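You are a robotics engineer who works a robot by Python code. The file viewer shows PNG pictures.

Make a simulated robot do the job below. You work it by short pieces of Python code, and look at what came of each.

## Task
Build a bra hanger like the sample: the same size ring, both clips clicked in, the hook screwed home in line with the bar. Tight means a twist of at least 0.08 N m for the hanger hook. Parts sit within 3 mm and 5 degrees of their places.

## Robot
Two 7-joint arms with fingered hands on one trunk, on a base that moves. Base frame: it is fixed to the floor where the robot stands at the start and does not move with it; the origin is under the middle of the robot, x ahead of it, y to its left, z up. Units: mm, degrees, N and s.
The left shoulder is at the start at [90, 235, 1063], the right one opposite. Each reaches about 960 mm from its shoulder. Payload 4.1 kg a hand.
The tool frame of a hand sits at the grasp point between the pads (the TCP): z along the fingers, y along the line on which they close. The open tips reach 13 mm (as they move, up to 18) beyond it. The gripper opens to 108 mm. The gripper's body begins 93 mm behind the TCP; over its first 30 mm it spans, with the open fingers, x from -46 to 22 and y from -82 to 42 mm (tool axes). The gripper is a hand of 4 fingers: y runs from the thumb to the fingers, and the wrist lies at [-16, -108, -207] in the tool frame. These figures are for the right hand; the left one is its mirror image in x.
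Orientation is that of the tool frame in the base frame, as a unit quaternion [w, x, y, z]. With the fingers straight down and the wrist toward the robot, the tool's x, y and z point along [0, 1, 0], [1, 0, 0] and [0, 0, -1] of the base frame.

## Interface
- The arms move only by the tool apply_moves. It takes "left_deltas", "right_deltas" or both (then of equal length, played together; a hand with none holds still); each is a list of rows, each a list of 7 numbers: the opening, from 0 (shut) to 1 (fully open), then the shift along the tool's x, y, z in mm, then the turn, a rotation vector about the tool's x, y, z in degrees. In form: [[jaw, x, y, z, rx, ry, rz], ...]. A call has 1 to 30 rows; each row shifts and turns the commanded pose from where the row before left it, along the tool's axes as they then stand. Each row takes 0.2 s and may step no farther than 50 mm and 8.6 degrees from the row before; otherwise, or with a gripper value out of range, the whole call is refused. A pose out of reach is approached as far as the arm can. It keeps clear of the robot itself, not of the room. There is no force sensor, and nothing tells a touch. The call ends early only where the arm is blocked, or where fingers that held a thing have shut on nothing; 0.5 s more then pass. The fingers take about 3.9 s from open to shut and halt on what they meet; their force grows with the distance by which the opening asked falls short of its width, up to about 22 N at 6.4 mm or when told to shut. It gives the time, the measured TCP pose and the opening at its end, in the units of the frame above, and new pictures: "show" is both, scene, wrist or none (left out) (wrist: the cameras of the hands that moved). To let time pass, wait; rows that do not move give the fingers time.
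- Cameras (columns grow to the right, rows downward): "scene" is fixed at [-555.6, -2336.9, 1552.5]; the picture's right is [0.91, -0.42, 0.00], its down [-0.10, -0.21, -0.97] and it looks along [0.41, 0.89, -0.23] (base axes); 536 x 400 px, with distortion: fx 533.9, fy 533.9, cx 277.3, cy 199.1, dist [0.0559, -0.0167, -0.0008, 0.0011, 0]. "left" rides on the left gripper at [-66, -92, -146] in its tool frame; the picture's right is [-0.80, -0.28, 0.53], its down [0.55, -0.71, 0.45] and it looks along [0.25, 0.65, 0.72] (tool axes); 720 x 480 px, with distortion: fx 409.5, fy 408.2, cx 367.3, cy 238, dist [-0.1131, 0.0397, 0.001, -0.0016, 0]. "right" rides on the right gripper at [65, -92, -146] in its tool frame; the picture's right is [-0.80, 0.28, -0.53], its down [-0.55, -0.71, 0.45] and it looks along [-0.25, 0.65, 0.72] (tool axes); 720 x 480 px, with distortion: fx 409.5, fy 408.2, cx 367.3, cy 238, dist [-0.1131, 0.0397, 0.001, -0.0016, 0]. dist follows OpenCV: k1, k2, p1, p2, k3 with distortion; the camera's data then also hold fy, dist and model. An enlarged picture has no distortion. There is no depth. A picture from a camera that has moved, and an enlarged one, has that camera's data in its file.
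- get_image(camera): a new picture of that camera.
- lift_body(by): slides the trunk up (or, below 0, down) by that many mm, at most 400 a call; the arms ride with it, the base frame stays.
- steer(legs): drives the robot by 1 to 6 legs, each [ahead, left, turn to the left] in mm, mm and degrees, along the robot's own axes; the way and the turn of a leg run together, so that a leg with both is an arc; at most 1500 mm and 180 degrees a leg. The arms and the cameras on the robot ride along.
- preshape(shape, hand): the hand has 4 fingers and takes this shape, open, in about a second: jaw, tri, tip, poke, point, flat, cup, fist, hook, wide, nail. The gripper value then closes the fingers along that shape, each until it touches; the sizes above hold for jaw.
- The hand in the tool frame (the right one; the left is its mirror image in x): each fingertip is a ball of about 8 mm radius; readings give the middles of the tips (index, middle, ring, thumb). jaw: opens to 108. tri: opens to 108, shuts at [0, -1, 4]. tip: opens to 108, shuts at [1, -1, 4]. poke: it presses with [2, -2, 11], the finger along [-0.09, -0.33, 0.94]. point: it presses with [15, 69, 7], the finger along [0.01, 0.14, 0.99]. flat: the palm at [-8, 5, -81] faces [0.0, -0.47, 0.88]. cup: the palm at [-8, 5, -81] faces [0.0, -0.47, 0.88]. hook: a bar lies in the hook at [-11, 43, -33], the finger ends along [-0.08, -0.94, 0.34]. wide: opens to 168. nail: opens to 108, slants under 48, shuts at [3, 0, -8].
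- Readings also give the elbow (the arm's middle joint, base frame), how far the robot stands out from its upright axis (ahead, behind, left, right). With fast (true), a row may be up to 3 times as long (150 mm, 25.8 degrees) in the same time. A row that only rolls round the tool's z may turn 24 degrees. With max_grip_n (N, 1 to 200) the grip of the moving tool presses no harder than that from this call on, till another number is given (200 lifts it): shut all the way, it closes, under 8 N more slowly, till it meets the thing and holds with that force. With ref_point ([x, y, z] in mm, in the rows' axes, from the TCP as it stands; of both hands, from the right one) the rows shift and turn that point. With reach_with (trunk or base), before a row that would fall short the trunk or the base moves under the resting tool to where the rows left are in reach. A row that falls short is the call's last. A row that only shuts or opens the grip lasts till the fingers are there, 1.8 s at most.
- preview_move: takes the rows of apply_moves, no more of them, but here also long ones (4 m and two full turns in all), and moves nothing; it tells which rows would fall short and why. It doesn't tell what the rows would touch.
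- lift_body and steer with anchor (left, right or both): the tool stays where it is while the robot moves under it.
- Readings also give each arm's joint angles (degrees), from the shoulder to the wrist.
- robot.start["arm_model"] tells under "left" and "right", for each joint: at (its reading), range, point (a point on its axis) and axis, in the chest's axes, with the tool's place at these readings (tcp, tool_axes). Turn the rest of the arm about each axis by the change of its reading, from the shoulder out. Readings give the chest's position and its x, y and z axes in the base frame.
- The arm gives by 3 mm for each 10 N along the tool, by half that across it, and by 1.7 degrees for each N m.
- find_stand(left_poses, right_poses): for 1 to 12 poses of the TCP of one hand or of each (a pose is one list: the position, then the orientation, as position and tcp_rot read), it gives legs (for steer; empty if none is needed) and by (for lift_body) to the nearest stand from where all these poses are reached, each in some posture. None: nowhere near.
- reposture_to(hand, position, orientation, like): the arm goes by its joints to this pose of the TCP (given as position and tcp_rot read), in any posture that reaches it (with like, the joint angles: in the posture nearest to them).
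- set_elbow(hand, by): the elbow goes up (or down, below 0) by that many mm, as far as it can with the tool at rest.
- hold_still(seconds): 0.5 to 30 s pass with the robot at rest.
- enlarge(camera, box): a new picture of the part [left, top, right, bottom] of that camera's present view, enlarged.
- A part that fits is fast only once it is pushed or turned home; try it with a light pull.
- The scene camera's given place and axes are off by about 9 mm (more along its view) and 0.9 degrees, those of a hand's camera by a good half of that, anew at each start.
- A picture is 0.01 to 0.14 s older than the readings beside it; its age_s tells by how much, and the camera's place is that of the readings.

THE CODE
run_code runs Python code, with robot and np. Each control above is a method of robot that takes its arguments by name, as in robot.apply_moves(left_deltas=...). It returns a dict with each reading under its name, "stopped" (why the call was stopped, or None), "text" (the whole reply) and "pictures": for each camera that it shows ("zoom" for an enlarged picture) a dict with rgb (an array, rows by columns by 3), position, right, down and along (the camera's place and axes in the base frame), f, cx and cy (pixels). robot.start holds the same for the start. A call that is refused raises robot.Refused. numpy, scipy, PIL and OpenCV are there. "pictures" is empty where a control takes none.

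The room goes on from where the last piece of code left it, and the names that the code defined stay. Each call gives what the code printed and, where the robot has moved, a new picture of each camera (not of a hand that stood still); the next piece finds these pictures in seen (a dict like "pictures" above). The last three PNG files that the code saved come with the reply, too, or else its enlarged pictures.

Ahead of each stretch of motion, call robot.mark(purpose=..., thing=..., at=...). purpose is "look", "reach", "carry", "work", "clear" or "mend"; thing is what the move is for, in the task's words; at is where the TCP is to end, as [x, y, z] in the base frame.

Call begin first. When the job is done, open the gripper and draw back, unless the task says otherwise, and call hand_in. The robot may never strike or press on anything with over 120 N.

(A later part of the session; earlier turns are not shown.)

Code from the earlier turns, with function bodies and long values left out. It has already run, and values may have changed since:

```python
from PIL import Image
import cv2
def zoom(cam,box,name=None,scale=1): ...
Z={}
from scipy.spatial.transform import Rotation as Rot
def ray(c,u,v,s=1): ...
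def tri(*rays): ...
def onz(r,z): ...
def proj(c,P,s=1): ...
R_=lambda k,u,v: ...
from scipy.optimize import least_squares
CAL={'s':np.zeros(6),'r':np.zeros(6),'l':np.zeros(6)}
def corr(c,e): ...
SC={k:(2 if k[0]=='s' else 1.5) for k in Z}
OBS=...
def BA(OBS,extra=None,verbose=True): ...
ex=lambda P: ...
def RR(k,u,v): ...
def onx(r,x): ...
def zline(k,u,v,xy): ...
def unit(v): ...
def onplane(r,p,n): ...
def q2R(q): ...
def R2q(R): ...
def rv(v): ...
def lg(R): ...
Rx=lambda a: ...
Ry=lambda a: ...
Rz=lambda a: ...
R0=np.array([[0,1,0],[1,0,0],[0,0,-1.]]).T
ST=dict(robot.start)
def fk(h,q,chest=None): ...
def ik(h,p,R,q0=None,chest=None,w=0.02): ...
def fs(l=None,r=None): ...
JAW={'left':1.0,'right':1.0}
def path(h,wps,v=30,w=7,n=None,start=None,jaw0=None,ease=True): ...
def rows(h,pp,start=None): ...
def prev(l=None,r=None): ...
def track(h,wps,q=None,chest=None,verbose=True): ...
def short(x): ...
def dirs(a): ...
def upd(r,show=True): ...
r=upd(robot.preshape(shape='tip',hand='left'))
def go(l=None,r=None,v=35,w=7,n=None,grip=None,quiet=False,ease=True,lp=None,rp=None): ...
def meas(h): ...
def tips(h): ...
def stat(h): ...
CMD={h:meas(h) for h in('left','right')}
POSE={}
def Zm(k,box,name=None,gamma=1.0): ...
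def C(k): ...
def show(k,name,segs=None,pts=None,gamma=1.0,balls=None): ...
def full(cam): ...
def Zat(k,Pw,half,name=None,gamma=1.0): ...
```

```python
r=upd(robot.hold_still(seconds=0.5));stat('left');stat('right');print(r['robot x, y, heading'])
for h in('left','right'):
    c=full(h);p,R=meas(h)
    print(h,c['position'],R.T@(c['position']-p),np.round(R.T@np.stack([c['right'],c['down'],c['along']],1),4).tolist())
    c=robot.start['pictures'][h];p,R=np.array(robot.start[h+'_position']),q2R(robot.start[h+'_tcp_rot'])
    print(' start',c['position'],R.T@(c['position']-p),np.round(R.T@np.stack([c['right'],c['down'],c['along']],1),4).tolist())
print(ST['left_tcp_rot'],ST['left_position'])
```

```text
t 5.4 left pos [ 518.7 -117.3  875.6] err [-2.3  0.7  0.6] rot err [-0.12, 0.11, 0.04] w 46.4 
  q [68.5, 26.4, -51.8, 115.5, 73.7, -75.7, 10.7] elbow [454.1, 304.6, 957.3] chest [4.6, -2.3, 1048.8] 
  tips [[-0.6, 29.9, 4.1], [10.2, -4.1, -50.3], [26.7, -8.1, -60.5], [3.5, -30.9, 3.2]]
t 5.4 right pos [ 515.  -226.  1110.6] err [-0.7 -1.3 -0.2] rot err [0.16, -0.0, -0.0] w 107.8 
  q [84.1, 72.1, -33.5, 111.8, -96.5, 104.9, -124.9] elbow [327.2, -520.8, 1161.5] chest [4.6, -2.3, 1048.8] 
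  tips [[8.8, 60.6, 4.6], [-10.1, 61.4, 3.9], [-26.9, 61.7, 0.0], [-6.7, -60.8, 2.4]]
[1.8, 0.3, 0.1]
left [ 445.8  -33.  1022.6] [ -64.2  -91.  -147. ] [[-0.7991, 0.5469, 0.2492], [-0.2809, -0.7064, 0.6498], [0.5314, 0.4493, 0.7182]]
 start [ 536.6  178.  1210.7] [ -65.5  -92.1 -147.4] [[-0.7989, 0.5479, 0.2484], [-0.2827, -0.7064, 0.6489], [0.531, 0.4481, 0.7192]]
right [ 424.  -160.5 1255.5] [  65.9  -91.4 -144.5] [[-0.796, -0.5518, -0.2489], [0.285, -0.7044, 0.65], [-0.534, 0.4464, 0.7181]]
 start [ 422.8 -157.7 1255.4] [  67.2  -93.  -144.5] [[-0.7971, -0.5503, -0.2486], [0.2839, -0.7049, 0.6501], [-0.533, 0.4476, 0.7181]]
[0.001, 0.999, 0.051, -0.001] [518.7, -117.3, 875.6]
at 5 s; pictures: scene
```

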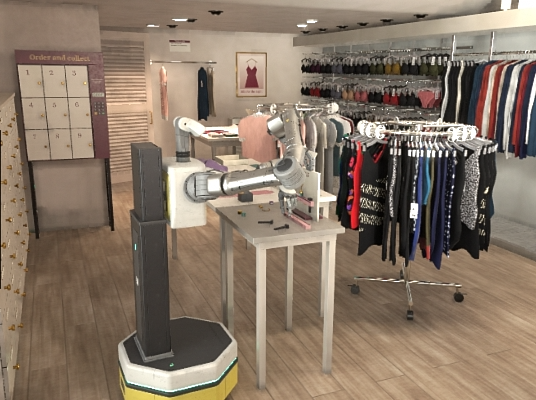

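```python
z=Zm('r6',[20,320,200,440])
g=lambda k:cv2.cvtColor(Z[k]['rgb'],cv2.COLOR_RGB2GRAY).astype(np.float32)
Zm('r7',[150,270,230,325],'b.png')
print('shift right cam',cv2.phaseCorrelate(g('r5'),g('r7')),Z['r7']['f'])
Image.fromarray(full('right')['rgb']).save('a.png')
OBS.update({
'c1sl':[('r3',515,187),('l4',262,525)],
'c1sr':[('r3',599,216),('l4',205,389)],
'c1ml':[('r3',379,400),('l4',626,331)],
'c1mr':[('r3',467,428),('l4',553,203),('s6',718,430)],
'c1tl':[('r3',259,582),('l4',929,179),('s6',529,449)],
'c1tip':[('r3',349,608),('s6',571,469),('l4',843,51)],
'c1head':[('r3',631,217),('s6',918,364),('l4',157,340)],
})
def BA2(OBS,extra=None,verbose=True):
    names=list(OBS)
    P0=[tri(*[ray(corr(Z[k],CAL[k[0]]),u,v,SC[k]) for k,u,v in OBS[n]])[0] for n in names]
    keys=sorted(set(k for n in names for k,_,_ in OBS[n]))
    sid=lambda k:(k[0],)+tuple(np.round(Z[k]['position']/1.0))
    shots=sorted(set(sid(k) for k in keys if k[0]!='s'));ns=len(shots)
    x0=np.concatenate([CAL['s'],CAL['r'],CAL['l'],np.zeros(6*ns),np.ravel(P0)]);o=18+6*ns
    def f(x):
        E={'s':x[:6],'r':x[6:12],'l':x[12:18]};N=dict(zip(shots,x[18:o].reshape(-1,6)));P=dict(zip(names,x[o:].reshape(-1,3)))
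        Cc={k:corr(Z[k],E[k[0]]+N.get(sid(k),0)) for k in keys}
        r=[]
        for n in names:
            for k,u,v in OBS[n]: r+=list((proj(Cc[k],P[n],SC[k])[0]-[u,v])/1.5)
        r+=list(E['s']/[6,6,9,.55,.55,.55])+list(E['r']/[3,3,3,.3,.3,.3])+list(E['l']/[3,3,3,.3,.3,.3])
        for v in N.values(): r+=list(v/[.8,.8,.4,.08,.08,.08])
        if extra: r+=extra(P)
        return np.array(r)
    s=least_squares(f,x0)
    x=s.x;cov=np.linalg.inv(s.jac.T@s.jac);sd=np.sqrt(np.diag(cov))
    E={'s':x[:6],'r':x[6:12],'l':x[12:18]};P=dict(zip(names,x[o:].reshape(-1,3)))
    if verbose:
        i=0
        for j,n in enumerate(names):
            m=2*len(OBS[n]);print(n,P[n],'sd',sd[o+3*j:o+3+3*j],'res',s.fun[i:i+m]*1.5);i+=m
        for j,k in enumerate('srl'): print(k,np.round(E[k],2).tolist(),np.round(sd[6*j:6*j+6],2).tolist())
        print(np.round(x[18:o].reshape(-1,6),2).tolist())
    return E,P
E,P=BA2(OBS,ex);CAL.update(E)
show('l5','c.png',balls=tips('left')[[0,3]],gamma=.7)
```

```text
shift right cam ((131.80780185509437, 0.5272335413810936), 0.04381664583112859) 3427.3
hb [699.3  80.8 949.9] sd [1.7 1.1 2.5] res [ 0.1 -0.6  0.3  0.6  1.1 -0.2]
ct [699.2  80.9 929.8] sd [1.7 1.1 2.5] res [-0.6  1.3 -0.5 -1.  -1.2  0. ]
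bRtf [ 621.8 -172.8  821.7] sd [1.4 1.5 2.5] res [-0.4  0.3  0.5  0.1]
bRtn [ 596.2 -171.6  821.9] sd [1.4 1.5 2.5] res [ 0.2 -0.3 -0.3  0.5]
bRbn [ 596.7 -172.   804.3] sd [1.4 1.5 2.6] res [-0.2  0.3  0.3 -0.4]
bLtf [630.5  93.6 821.6] sd [1.6 1.3 2.5] res [ 0.2  0.9  1.4 -0.7]
bLtn [605.6  94.4 821.9] sd [1.5 1.2 2.5] res [ 0.1 -0.  -0.  -0.4]
bLbn [605.1  94.1 804.3] sd [1.5 1.3 2.6] res [-0.1 -0.8 -1.3  0.4]
purple [646.9 339.8 819.9] sd [1.8 1.8 2.7] res [ 0.   0.1  0.  -0. ]
c1tip [ 454.8 -131.8  811.2] sd [1.1 1.3 2.5] res [ 1.   1.9 -0.3 -0.9 -0.2  1.1]
c1head [ 518.  -129.8  820.6] sd [1.2 1.3 2.5] res [-0.6 -0.6  0.4  0.2  0.1 -0.4]
bfR [706.3 -87.7 804.4] sd [1.6 1.5 2.6] res [-0.9  0.7  1.1 -0.3]
sRtf [685.9 -50.7 903.8] sd [1.6 1.3 2.5] res [ 1.5 -1.4 -2.   1.5]
sRtb [703.3 -52.9 904.7] sd [1.6 1.4 2.6] res [ 0.1 -0.1 -0.1  0.1]
sRbf [686.7 -52.  878.4] sd [1.5 1.3 2.6] res [-0.3  0.2  0.4 -0.2]
sLtf [694.9 214.  903.7] sd [1.8 1.3 2.5] res [-0.  -0.4 -0.6 -0. ]
sLbf [695.4 214.6 878.4] sd [1.8 1.4 2.6] res [-0.1 -0.7 -1.   0.4]
fRt [666.5 -36.5 815.8] sd [1.5 1.3 2.6] res [ 0.1  0.1 -0.1 -0.4]
fLt [674.2 198.  815.8] sd [1.8 1.4 2.6] res [ 0.2  1.7  2.4 -0.3]
c1sl [ 515.2 -112.   816.7] sd [1.2 1.3 2.5] res [ 0.3 -1.2  0.6 -0.4]
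c1sr [ 516.6 -125.5  816.4] sd [1.2 1.3 2.5] res [-0.3  1.4 -0.7  0.4]
c1ml [ 480.5 -116.1  813.6] sd [1.2 1.3 2.5] res [ 0.3 -0.9  0.5 -0.3]
c1mr [ 482.  -129.2  813.5] sd [1.2 1.3 2.5] res [-0.2 -0.1 -0.8 -0.  -1.3  0.5]
c1tl [ 453.5 -118.8  810.9] sd [1.1 1.3 2.5] res [-0.4 -0.7  0.4 -0.4  0.9  0.2]
s [-3.8, 3.07, 3.17, -0.52, 0.29, -0.32] [5.13, 4.41, 8.13, 0.09, 0.11, 0.23]
r [1.33, -0.66, 2.22, -0.01, -0.08, -0.31] [2.17, 2.05, 1.95, 0.23, 0.21, 0.17]
l [-0.8, -0.58, -1.02, -0.31, -0.06, 0.08] [1.74, 1.68, 1.87, 0.23, 0.24, 0.18]
[[0.15, 0.01, 0.03, -0.0, -0.0, 0.01], [-0.2, -0.05, -0.05, -0.02, -0.0, 0.0], [0.09, -0.05, 0.04, -0.0, -0.01, -0.02]]
at 5 s; pictures: b.png, a.png, c.png
```

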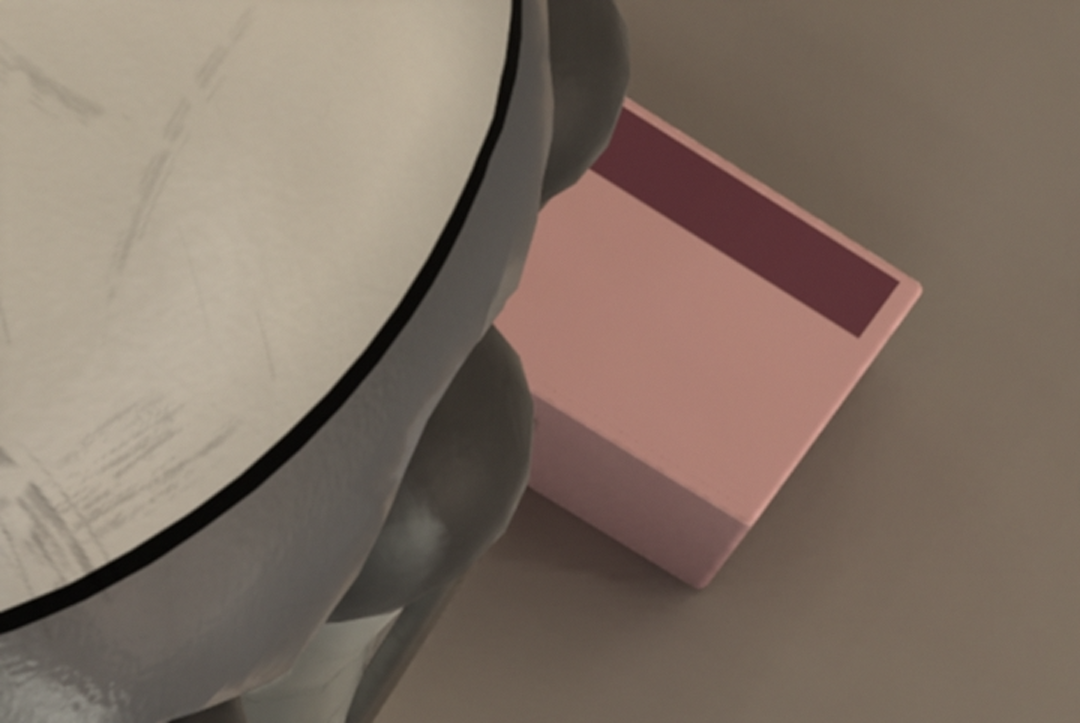

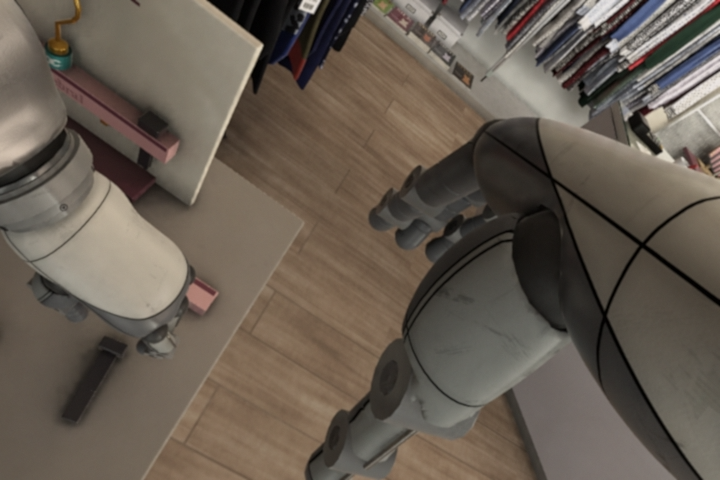

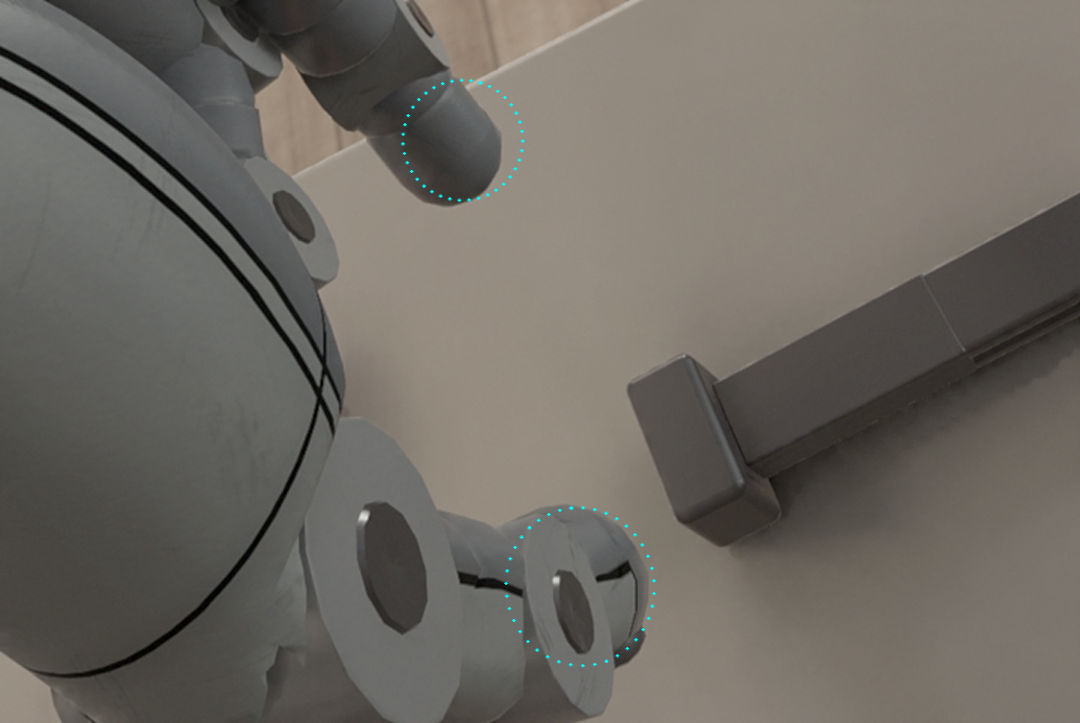

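```python
go(l=[([522.8,-118.4,835],Rz(-81)@R0,0.33),([522.8,-118.4,818],Rz(-81)@R0,0.33,10)],v=20)
Zat('l6',[510,-118,814],90);show('l6','a.png',balls=tips('left')[[0,3]],gamma=.7)
Zat('s9',[510,-118,825],16);show('s9','b.png',gamma=.8)
Zat('r8',[510,-118,815],60);show('r8','c.png',gamma=.7)
```

```text
t 6.7 left pos [ 520.1 -118.5  818.3] err [-2.7 -0.1  0.3] rot err [-0.11, -0.01, -0.17] w 35.6 
  q [63.4, 25.5, -56.2, 115.3, 65.9, -72.6, 11.9] elbow [438.2, 312.0, 920.1] chest [4.5, -2.3, 1048.8] 
  tips [[0.8, 24.8, 4.5], [9.3, -4.3, -51.2], [26.7, -8.1, -60.5], [1.9, -25.8, 2.6]]
at 7 s; pictures: scene, left, a.png, b.png, c.png
```

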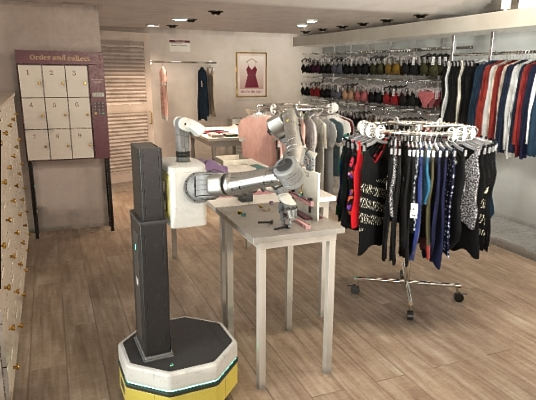

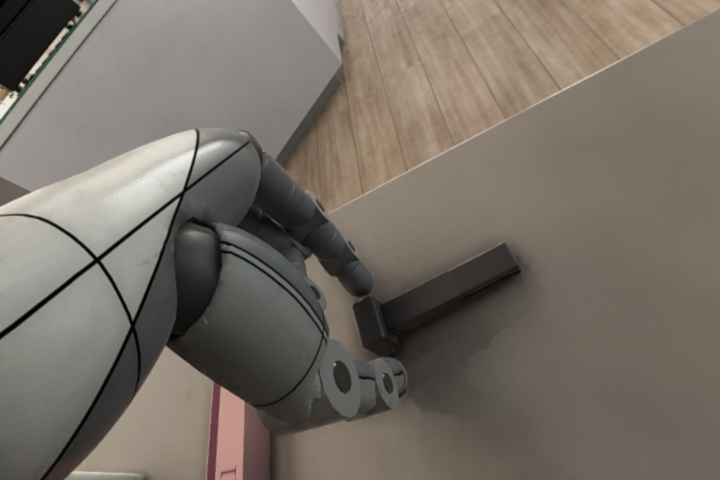

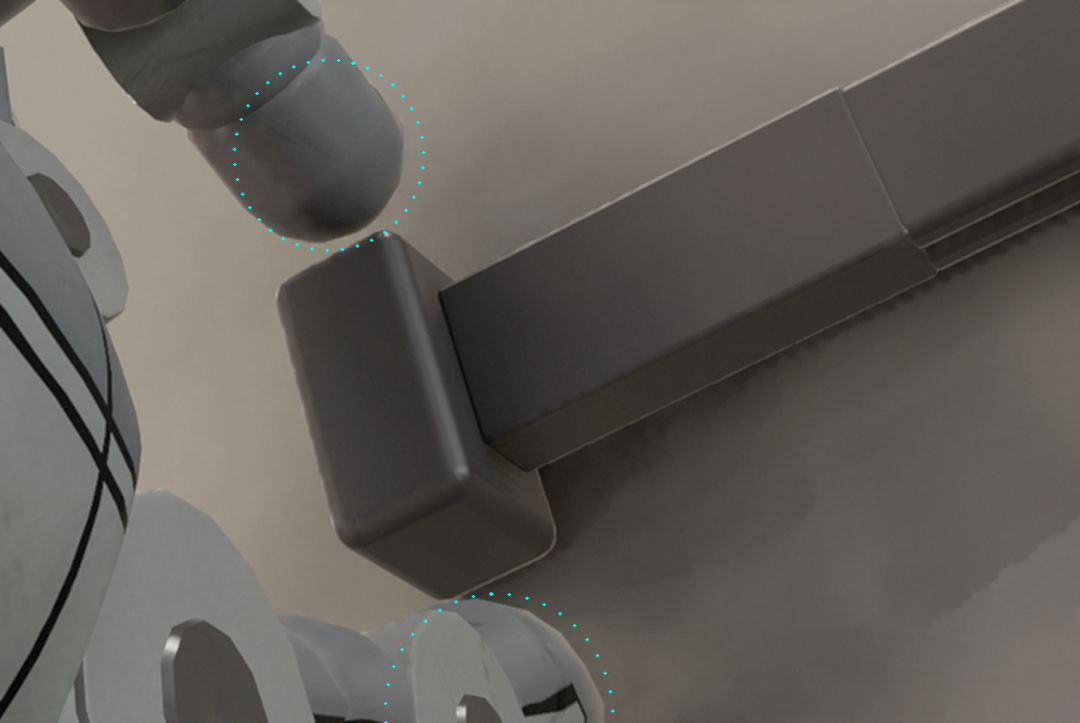

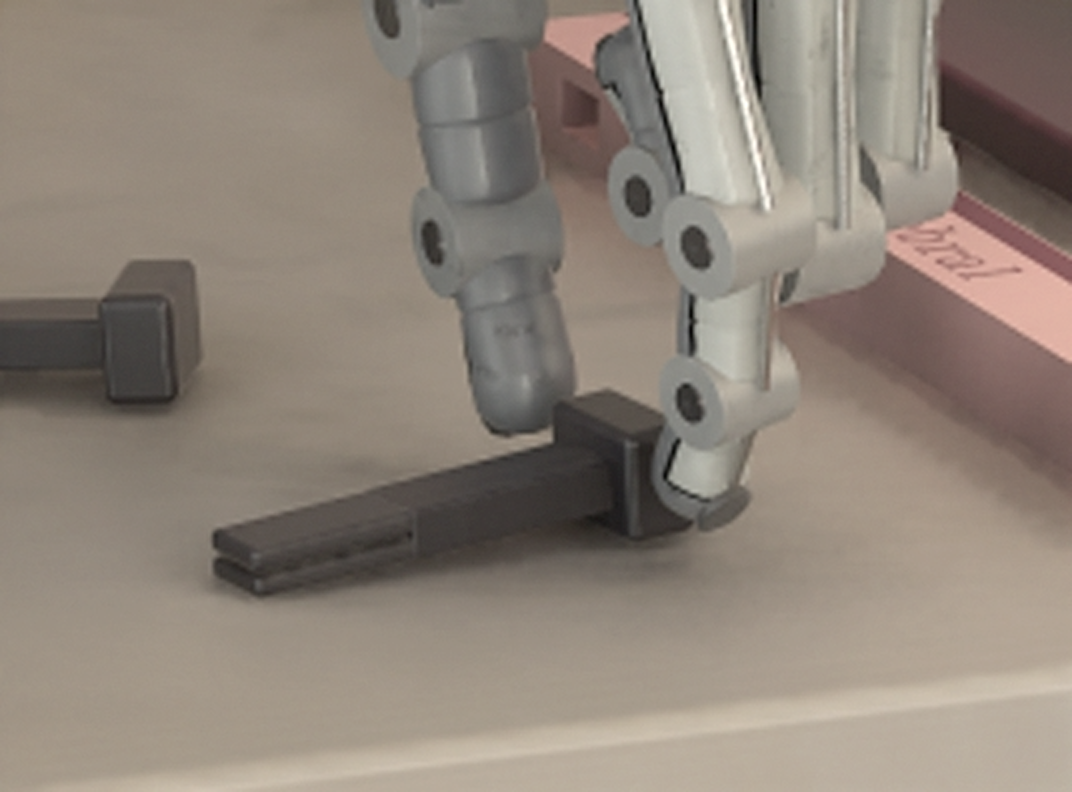

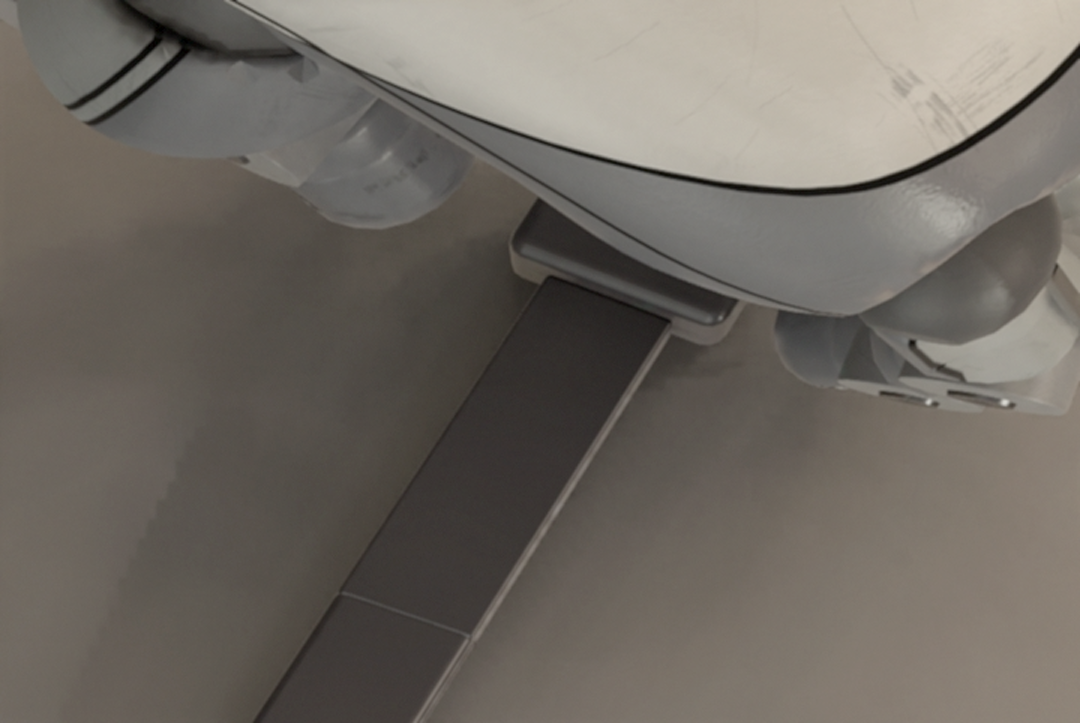

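```python
OBS['c1sl'].append(('l6',486,442));OBS['c1sr'].append(('l6',440,293));OBS['c1ml'].append(('l6',906,233));OBS['c1mr'].append(('l6',838,88))
OBS['c1slb']=[('l6',529,471),('l4',289,545)];OBS['c1mlb']=[('l6',937,273),('l4',646,361)]
OBS['tipI']=[('l6',312,150),('s9',702,474)];OBS['tipT']=[('l6',487,712),('s9',522,380)]
E,P=BA2(OBS,ex,False);CAL.update(E)
for n in ('c1sl','c1sr','c1ml','c1mr','c1slb','c1mlb','tipI','tipT','bRbn'):print(n,P[n])
print(tips('left')[[0,3]]);print({k:np.round(v,2).tolist() for k,v in CAL.items()})
```

```text
c1sl [ 515.1 -112.   816.1]
c1sr [ 516.6 -125.5  815.6]
c1ml [ 480.5 -116.   813. ]
c1mr [ 481.9 -129.1  812.9]
c1slb [ 516.6 -113.1  806.1]
c1mlb [ 481.3 -116.2  804.5]
tipI [ 524.6 -141.6  817.5]
tipT [517.5 -91.7 819.5]
bRbn [ 596.6 -171.9  803.9]
[[ 524.7 -142.9  813.8]
 [ 518.   -92.7  815.6]]
{'s': [-3.48, 2.89, 0.63, -0.54, 0.27, -0.38], 'r': [0.91, -0.61, 2.16, -0.02, -0.04, -0.32], 'l': [-1.21, -0.58, -0.84, -0.36, 0.04, 0.08]}
at 7 s; pictures: none, as the robot has not moved
```

```python
p=np.array([523.9,-119,815.8]);R=Rz(-82.5)@R0
go(lp=[(p,R,0.30),(p,R,0.25),(p,R,0.0)],grip=16)
Zat('l7',[500,-118,814],120);show('l7','a.png',gamma=.7)
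Zat('s10',[510,-118,825],16);show('s10','b.png',gamma=.8)
```

```text
t 8.4 left pos [ 521.3 -117.3  816.5] err [-2.6  1.7  0.7] rot err [-0.01, 0.23, 0.3] w 23.5 
  q [63.5, 25.4, -56.2, 114.4, 66.7, -72.3, 10.4] elbow [440.3, 311.6, 921.8] chest [4.5, -2.3, 1048.8] 
  tips [[-0.2, 16.4, 3.5], [9.4, -3.0, -57.5], [27.4, -8.0, -65.8], [0.3, -18.1, 1.9]]
at 8 s; pictures: scene, left, a.png, b.png
```

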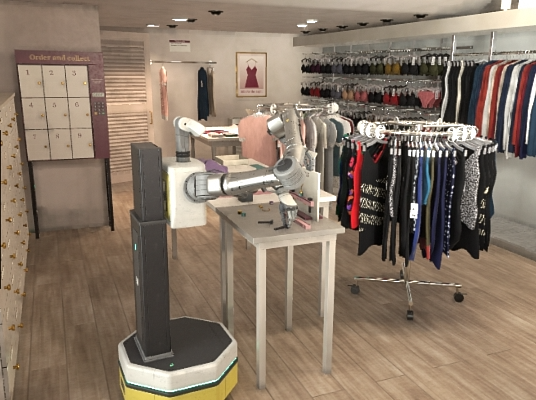

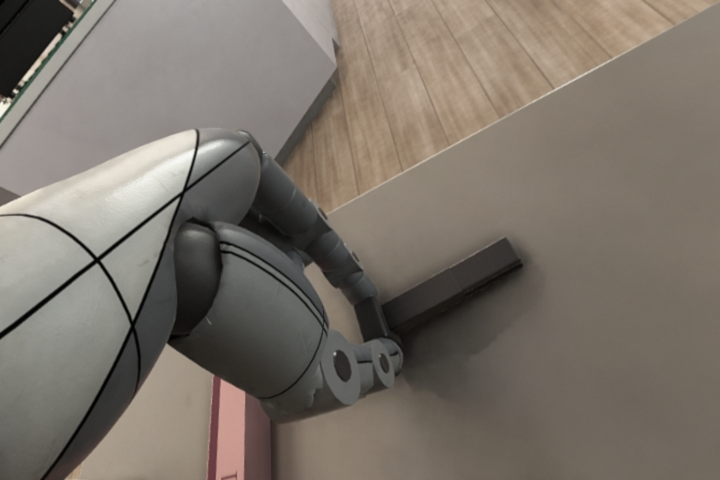

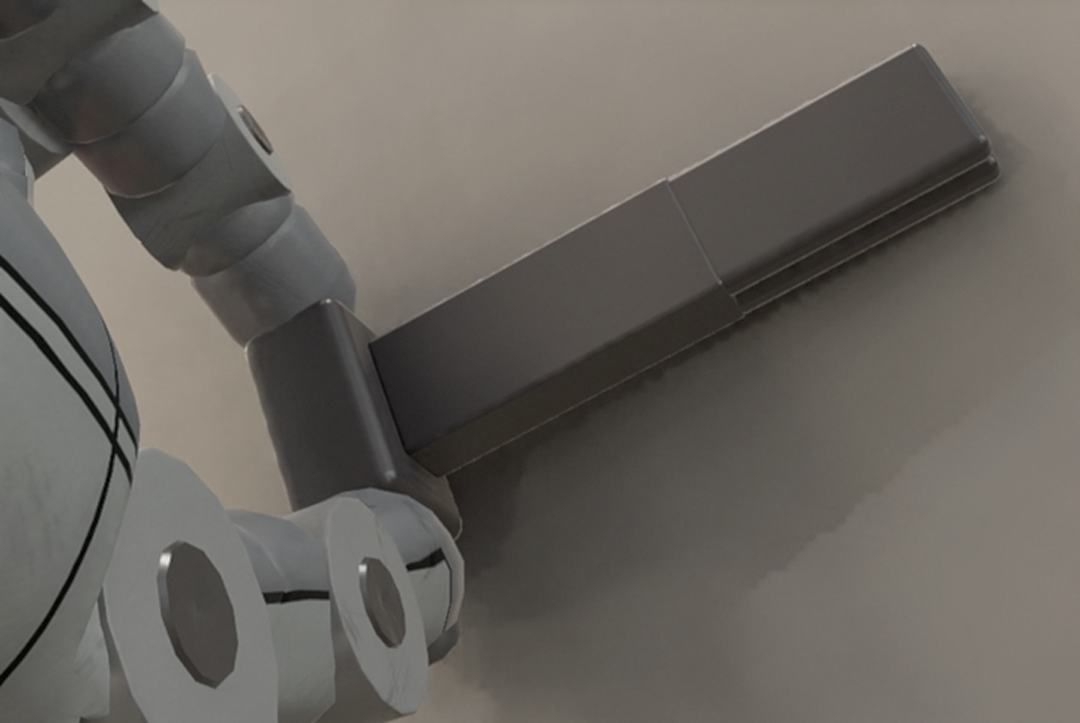

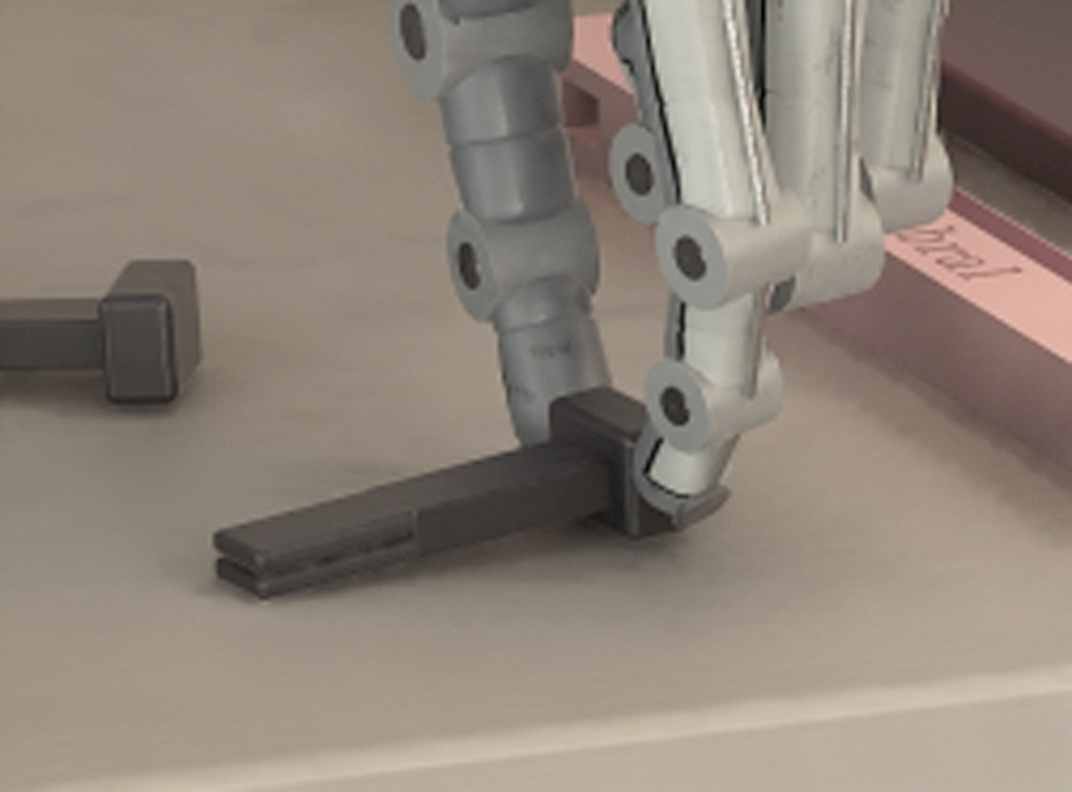

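```python
robot.mark(purpose='carry',thing='first clip',at=[605,105,860])
pl=path('left',[([524,-117,845],Rz(-82.5)@R0,0,12),([560,0,868],Rz(-76)@R0,0),([605,105,860],Rz(-70)@R0,0)],v=35)
pr=path('right',[([570,-140,990],R0,0.7),([613,-41,855],Rz(-2)@R0,0.42)],v=35)
pr=[(CMD['right'][0],CMD['right'][1],1.0)]*2+pr
print(len(pl),len(pr))
go(lp=pl,rp=pr)
```

```text
11 15
STOPPED stopped in row 14 (left hand): the held thing left the tool; the commanded pose is now the measured one
time_s: 11.6
left_position: [603.4, 106.5, 859.8]
left_tcp_rot: [0.003, 0.985, 0.172, 0.0]
left_width: 0.2
left_shape: tip
left_fingertips: [[-1.7, 7.9, 5.2], [9.6, -3.8, -51.2], [27.1, -7.3, -59.1], [-0.6, -8.7, 3.6]]
left_joint angles: [56.3, 50.8, -40.9, 116.6, 82.1, -72.9, -1.1]
left_elbow: [376.5, 471.1, 961.2]
right_position: [600.5, -64.9, 887.4]
right_tcp_rot: [0.0, 0.717, 0.697, 0.0]
right_width: 50.6
right_shape: jaw
right_fingertips: [[8.0, 32.2, 4.7], [-10.0, 34.6, 3.8], [-26.7, 32.8, -0.3], [-3.4, -31.0, 1.6]]
right_joint angles: [79.2, 46.6, -58.1, 108.1, -123.4, 92.4, -105.8]
right_elbow: [431.4, -406.3, 1070.9]
left joints allow a turn about the tool's z of: [180.0, -100.0]
right joints allow a turn about the tool's z of: [320.0, -50.0]
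trunk travel left (down, up): [-557.0, 383.0]
robot x, y, heading: [1.8, 0.3, 0.1]
stands out: [672.0, 289.0, 550.0, 476.0]
chest position: [4.5, -0.7, 1049.1]
chest axes: [[1.0, 0.0, -0.0043], [0.0, 1.0, -0.0002], [0.0043, 0.0002, 1.0]]
stopped in row 14 (left hand): the held thing left the tool; the commanded pose is now the measured one
t 11.6 left pos [603.4 106.5 859.8] err [-1.6  1.5 -0.2] rot err [-0.34, -0.06, -0.19] w 0.2 
  q [56.3, 50.8, -40.9, 116.6, 82.1, -72.9, -1.1] elbow [376.5, 471.1, 961.2] chest [4.5, -0.7, 1049.1] 
  tips [[-1.7, 7.9, 5.2], [9.6, -3.8, -51.2], [27.1, -7.3, -59.1], [-0.6, -8.7, 3.6]]
t 11.6 right pos [600.5 -64.9 887.4] err [-12.5 -23.9  32.4] rot err [0.0, 0.0, 0.38] w 50.6 
  q [79.2, 46.6, -58.1, 108.1, -123.4, 92.4, -105.8] elbow [431.4, -406.3, 1070.9] chest [4.5, -0.7, 1049.1] 
  tips [[8.0, 32.2, 4.7], [-10.0, 34.6, 3.8], [-26.7, 32.8, -0.3], [-3.4, -31.0, 1.6]]
at 12 s; pictures: scene, right, left
```

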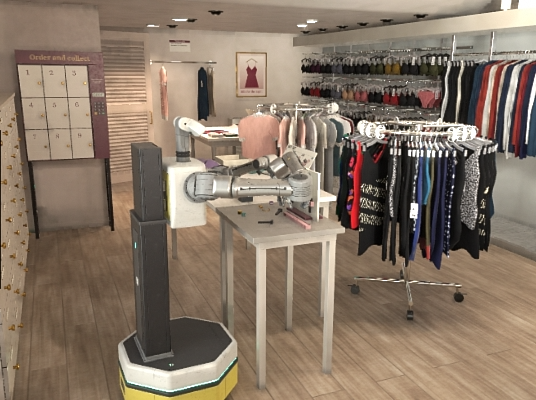

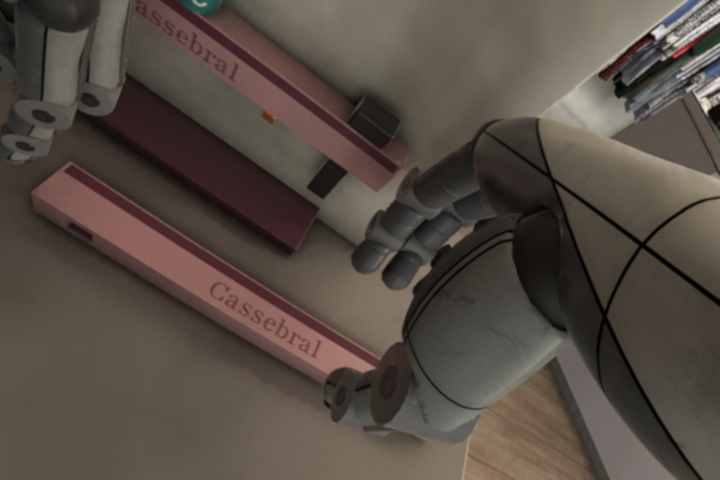

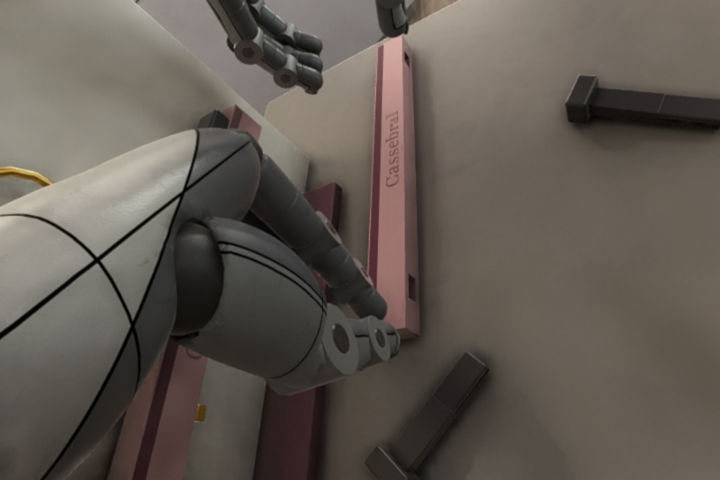

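```python
CMD={h:meas(h) for h in('left','right')};JAW['right']=0.46
Zm('l8',[330,340,540,480],'a.png',0.7)
Zat('s11',[575,135,812],16);show('s11','b.png',gamma=.8)
Zm('l9',[555,50,720,160],'c.png',0.7)
```

```text
at 12 s; pictures: a.png, b.png, c.png
```

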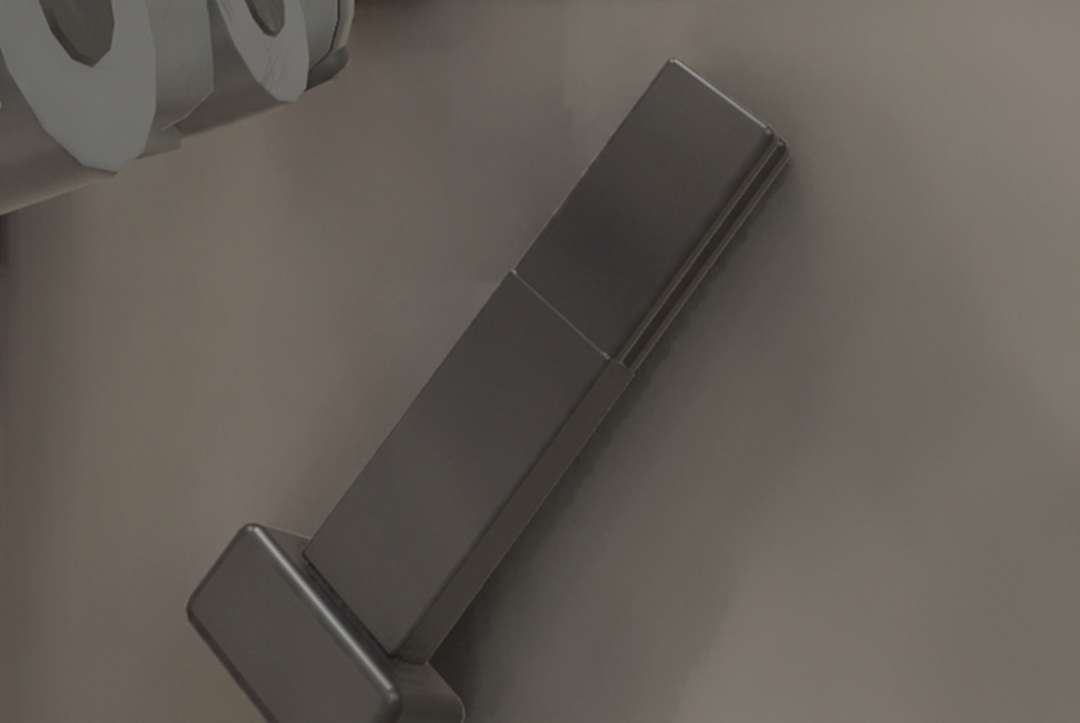

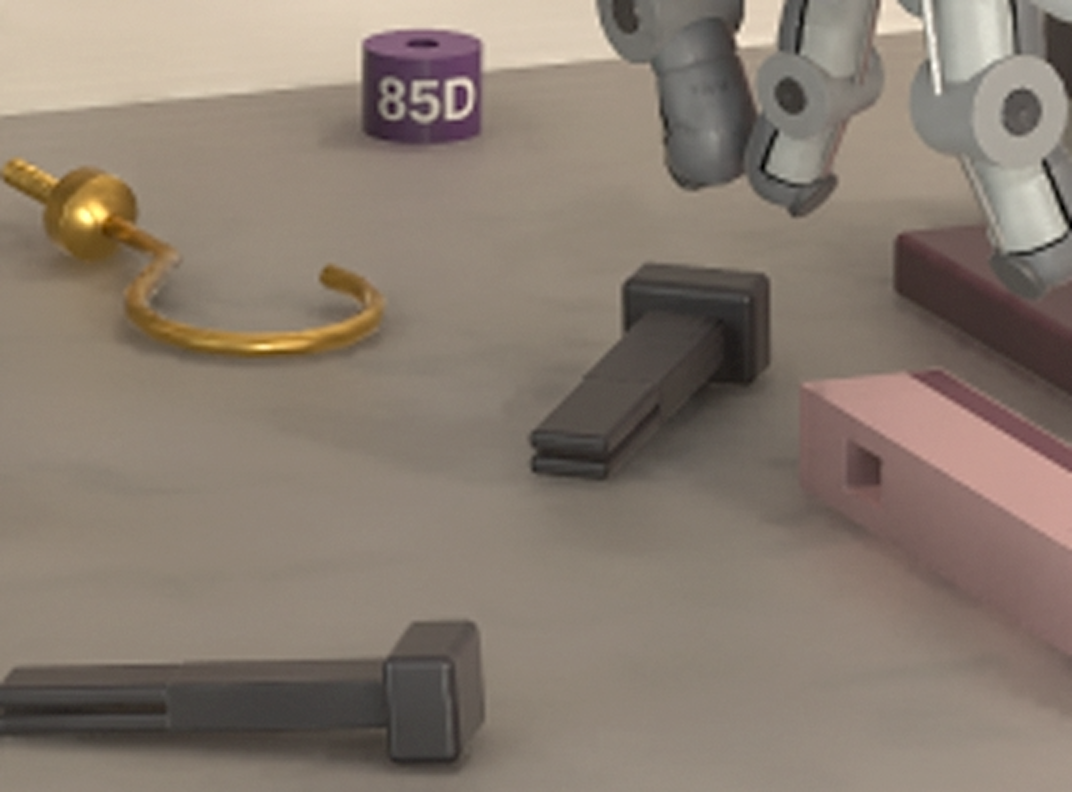

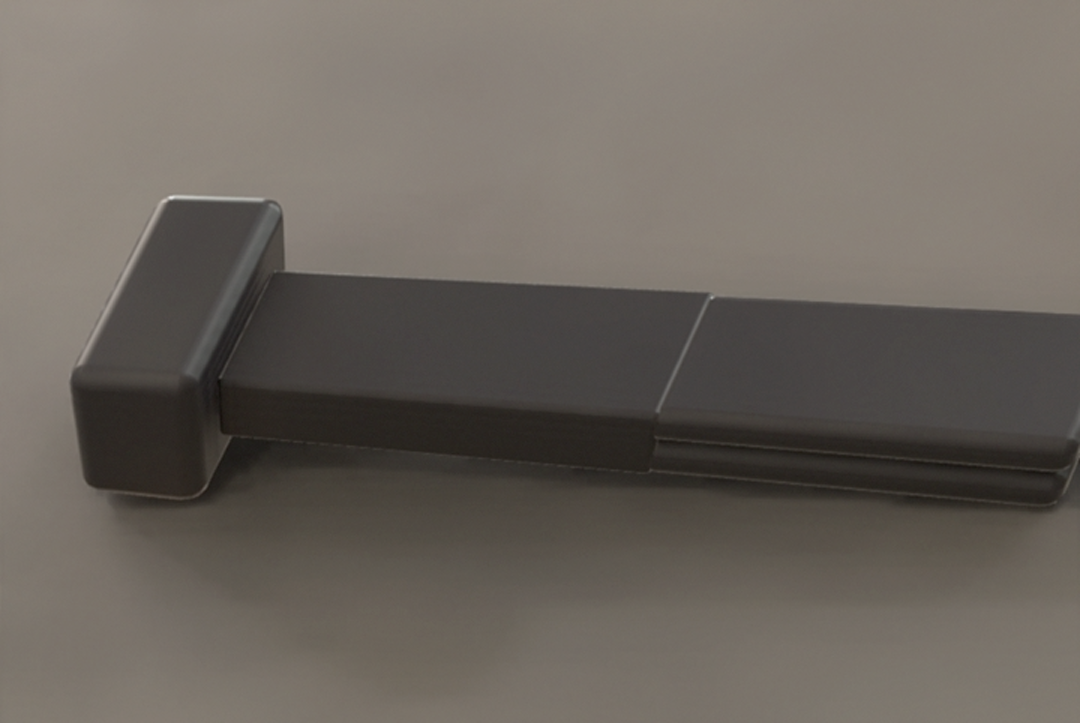

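```python
from scipy.ndimage import map_coordinates,gaussian_filter
def box_edges(lo,hi,rad=0.3):
    out=[]
    for a in range(3):
        b,c=[i for i in range(3) if i!=a]
        for sb in(0,1):
            for sc in(0,1):
                p=np.zeros(3);n1=np.zeros(3);n2=np.zeros(3)
                p[b]=(lo,hi)[sb][b];p[c]=(lo,hi)[sc][c];n1[b]=2*sb-1;n2[c]=2*sc-1
                q=p.copy();p[a]=lo[a]+rad;q[a]=hi[a]-rad
                out.append((p,q,n1,n2,rad))
    return out
MOD={'clip':[((0,-11.7,-7.9),(11.7,11.7,7.9),1.5),((-35,-6.85,-3.85),(0,6.85,3.85),.4),((-62.6,-6.75,-3.75),(-35,6.75,3.75),1.0)],
     'bar':[((-12.8,-133.1,-8.8),(12.8,133.1,8.8),.3)]}
def hidden(o,X,boxes,eps=.25):
    h=np.zeros(len(X),bool);d=o-X
    for lo,hi,rad in boxes:
        e=eps+.45*rad
        with np.errstate(all='ignore'):
            t1=(np.array(lo)+e-X)/d;t2=(np.array(hi)-e-X)/d
        tn=np.minimum(t1,t2).max(1);tf=np.maximum(t1,t2).min(1)
        h|=(tf>tn)&(tf>0)
    return h
def samples(m,T,c,step=1.5,sil=True,others=()):
    p,R=T;o=R.T@(c['position']-p);X=[];D=[]
    for lo,hi,rad in MOD[m]:
        for a,b,n1,n2,rad in box_edges(lo,hi,rad):
            v1,v2=np.dot(o-a,n1)>0,np.dot(o-a,n2)>0
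            if not(v1 or v2) or (sil and v1 and v2): continue
            t=unit(b-a);n=max(2,int(np.linalg.norm(b-a)/step));pts=a+np.linspace(0,1,n)[:,None]*(b-a)
            if v1!=v2:
                nn=unit(np.cross(t,o-a));nn*=np.sign(np.dot(nn,n1+n2))
            else: nn=unit(n1+n2)
            X.append(pts-rad*(n1+n2)+rad*nn);D.append(np.tile(t,(n,1)))
    X=np.concatenate(X);D=np.concatenate(D);k=~hidden(o,X,MOD[m])
    for m2,(p2,R2) in others: k&=~hidden(R2.T@(c['position']-p2),(X@R.T+p-p2)@R2,MOD[m2],-0.5)
    return X[k],D[k]
_G={}
def edge_find(k,uv,nr,rng):
    if k not in _G or _G[k][0] is not Z[k]: _G[k]=(Z[k],[gaussian_filter(np.log(Z[k]['rgb'][...,i]+12.),1.0) for i in range(3)])
    ts=np.arange(-rng,rng+.01,.5);Q=uv[:,None]+ts[None,:,None]*nr[:,None]
    pr=np.stack([map_coordinates(g,[Q[...,1],Q[...,0]],order=1,mode='nearest') for g in _G[k][1]],-1)
    gr=np.gradient(pr,axis=1)*2
    mag=np.sqrt(gr.mean(-1)**2+(2.5*(gr[...,0]-gr[...,1]))**2)
    sc=mag*np.exp(-.5*(ts/(rng*.9))**2);i=sc.argmax(1);ar=np.arange(len(uv))
    return ts[i],mag[ar,i]
def efit(m,T,keys,rngs=(14,8,5,3,3),sig=(5,5,5,5,5,5),others=(),mask=None,cams=None,verbose=True):
    """sig: prior sd on (pos xyz in world, rot about world xyz)"""
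    T0=T;x=np.zeros(6);mk=lambda x:(T0[0]+x[:3],rv(x[3:])@T0[1]);Cs={k:(cams or {}).get(k,C(k)) for k in keys}
    for rng in rngs:
        T=mk(x);dat=[]
        for k in keys:
            c=Cs[k];X,D=samples(m,T,c,others=others);W=X@T[1].T+T[0]
            uv=proj(c,W);tg=proj(c,W+.1*D@T[1].T)-uv;tg/=np.linalg.norm(tg,axis=1)[:,None];nr=tg[:,::-1]*[1,-1]
            H,Wd=Z[k]['rgb'].shape[:2];ok=(uv[:,0]>4)&(uv[:,0]<Wd-4)&(uv[:,1]>4)&(uv[:,1]<H-4)
            if mask: ok&=mask(X,k)
            X,uv,nr=X[ok],uv[ok],nr[ok]
            if not len(X): continue
            t,mg=edge_find(k,uv,nr,rng);ok=mg>0.02
            dat.append((c,X[ok],(uv+t[:,None]*nr)[ok],nr[ok]))
        def f(x):
            p,R=mk(x);r=[((proj(c,X@R.T+p)-u)*nr).sum(1) for c,X,u,nr in dat];r=np.concatenate(r)
            s=max(1.,rng/4);r=np.sign(r)*s*np.sqrt(np.log1p((r/s)**2))/2
            return np.concatenate([r,x/np.array(sig)])
        s=least_squares(f,x);x=s.x
    T=mk(x)
    if verbose:
        r=[((proj(c,X@T[1].T+T[0])-u)*nr).sum(1) for c,X,u,nr in dat]
        print(m,fmt(T),'n',[len(a) for a in r],'med',[round(float(np.median(abs(a))),2) for a in r],'sd',np.round(np.sqrt(np.diag(np.linalg.inv(s.jac.T@s.jac))),2).tolist())
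    return T
def fmt(T): return 'p %s yaw,pitch,roll %s'%(np.round(T[0],2).tolist(),np.round(Rot.from_matrix(T[1]).as_euler('ZYX',degrees=True),2).tolist())
def pfit(T,obs,sig=(20,20,20,20,20,20)):
    mk=lambda x:(T[0]+x[:3],rv(x[3:])@T[1]);Cs={o[0]:C(o[0]) for o in obs}
    def f(x):
        p,R=mk(x);return np.concatenate([(proj(Cs[k],R@np.array(X,float)+p,SC[k])[0]-[u,v])/2 for k,X,u,v in obs]+[x/np.array(sig)])
    s=least_squares(f,np.zeros(6));print('pfit',fmt(mk(s.x)),'res',s.fun[:-6]*2,'sd',np.round(np.sqrt(np.diag(np.linalg.inv(s.jac.T@s.jac))),2).tolist());return mk(s.x)
def ov(k,name,objs,gamma=.7,pts=None,cam=None):
    z=Z[k];s=SC[k];im=cv2.resize((255*(z['rgb']/255.)**gamma).astype(np.uint8),None,fx=s,fy=s,interpolation=cv2.INTER_CUBIC);c=cam or C(k)
    for i,(m,T) in enumerate(objs):
        X,_=samples(m,T,c,1.5,False,[o for j,o in enumerate(objs) if j!=i])
        for u in proj(c,X@T[1].T+T[0],s):
            if abs(u).max()<5000: cv2.circle(im,(int(u[0]*16),int(u[1]*16)),16,[(0,255,0),(0,255,255),(255,255,0)][i%3],-1,cv2.LINE_AA,4)
    if pts is not None:
        for u in proj(c,np.array(pts),s): cv2.circle(im,(int(u[0]*16),int(u[1]*16)),20,(255,0,0),-1,cv2.LINE_AA,4)
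    if name: Image.fromarray(im).save(name)
    return im
CP={'sl':(0,6.8,3.8),'sr':(0,-6.8,3.8),'ml':(-35,6.7,3.8),'mr':(-35,-6.7,3.8),'tl':(-62.2,6.4,3.5),'tr':(-62.2,-6.4,3.5)}
T=efit('clip',(np.array([516,-118.7,812.]),Rz(6.3)@Ry(-4)@np.eye(3)),['r3','l4','s6']);ov('l4','a.png',[('clip',T)])
T1=pfit((np.array([600,150,812.]),Rz(50)@Ry(-4)),[('l8',CP['sr'],303,554),('l8',CP['sl'],393,656),('l8',CP['mr'],512,269),('l8',CP['ml'],610,359),('l8',CP['tr'],673,59),('l8',CP['tl'],773,131),('s11',CP['tl'],532,433),('s11',CP['tr'],607,437)])
T1=efit('clip',T1,['l8','s11'],rngs=(5,3,3));ov('l8','b.png',[('clip',T1)])
T2=pfit((np.array([482,-17,812.]),Rz(-34)@Ry(-4)),[('l9',CP['sr'],275,271),('l9',CP['sl'],219,380),('l9',CP['mr'],712,293),('l9',CP['ml'],657,414),('s6',CP['tr'],60,259),('s6',CP['tl'],76,238)])
T2=efit('clip',T2,['l9','s6'],rngs=(5,3,3))
Zm('r9',[20,150,380,390]);Zm('l10',[160,30,640,350])
TB=efit('bar',(np.array([613.5,-39.1,812.7]),Rz(-2)),['r9','l10','s2']);ov('r9','c.png',[('bar',TB)])
```

```text
clip p [516.53, -118.75, 812.68] yaw,pitch,roll [6.06, -5.02, 0.51] n [163, 164, 151] med [1.09, 0.47, 0.58] sd [0.04, 0.05, 0.1, 0.68, 0.18, 0.11]
pfit p [616.45, 162.33, 810.75] yaw,pitch,roll [46.42, -3.95, 0.14] res [-0.7 -2.3  0.6  3.   0.5 -0.6  0.7 -0.9 -0.4 -0.9 -0.9  1.5  1.4 -1.5 -1.3  1.7] sd [0.27, 0.17, 0.65, 1.05, 1.04, 0.3]
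clip p [616.31, 162.66, 811.89] yaw,pitch,roll [46.72, -4.97, 1.34] n [145, 149] med [0.55, 0.57] sd [0.07, 0.06, 0.11, 0.79, 0.83, 0.16]
pfit p [482.44, -15.62, 811.68] yaw,pitch,roll [-34.58, -4.75, 1.2] res [-0.7 -0.5  0.7  0.9  1.6  0.2  2.6 -0.1  5.4  0.3  4.7 -0.8] sd [0.18, 0.43, 0.55, 0.84, 0.72, 0.4]
clip p [482.57, -15.81, 811.53] yaw,pitch,roll [-34.62, -4.43, -0.81] n [145, 153] med [0.5, 0.56] sd [0.06, 0.1, 0.1, 0.54, 0.42, 0.19]
bar p [615.07, -36.4, 809.12] yaw,pitch,roll [-2.35, 12.81, -0.28] n [299, 402, 407] med [0.99, 0.5, 0.01] sd [0.08, 0.14, 0.12, 0.07, 0.45, 0.06]
at 12 s; pictures: a.png, b.png, c.png
```

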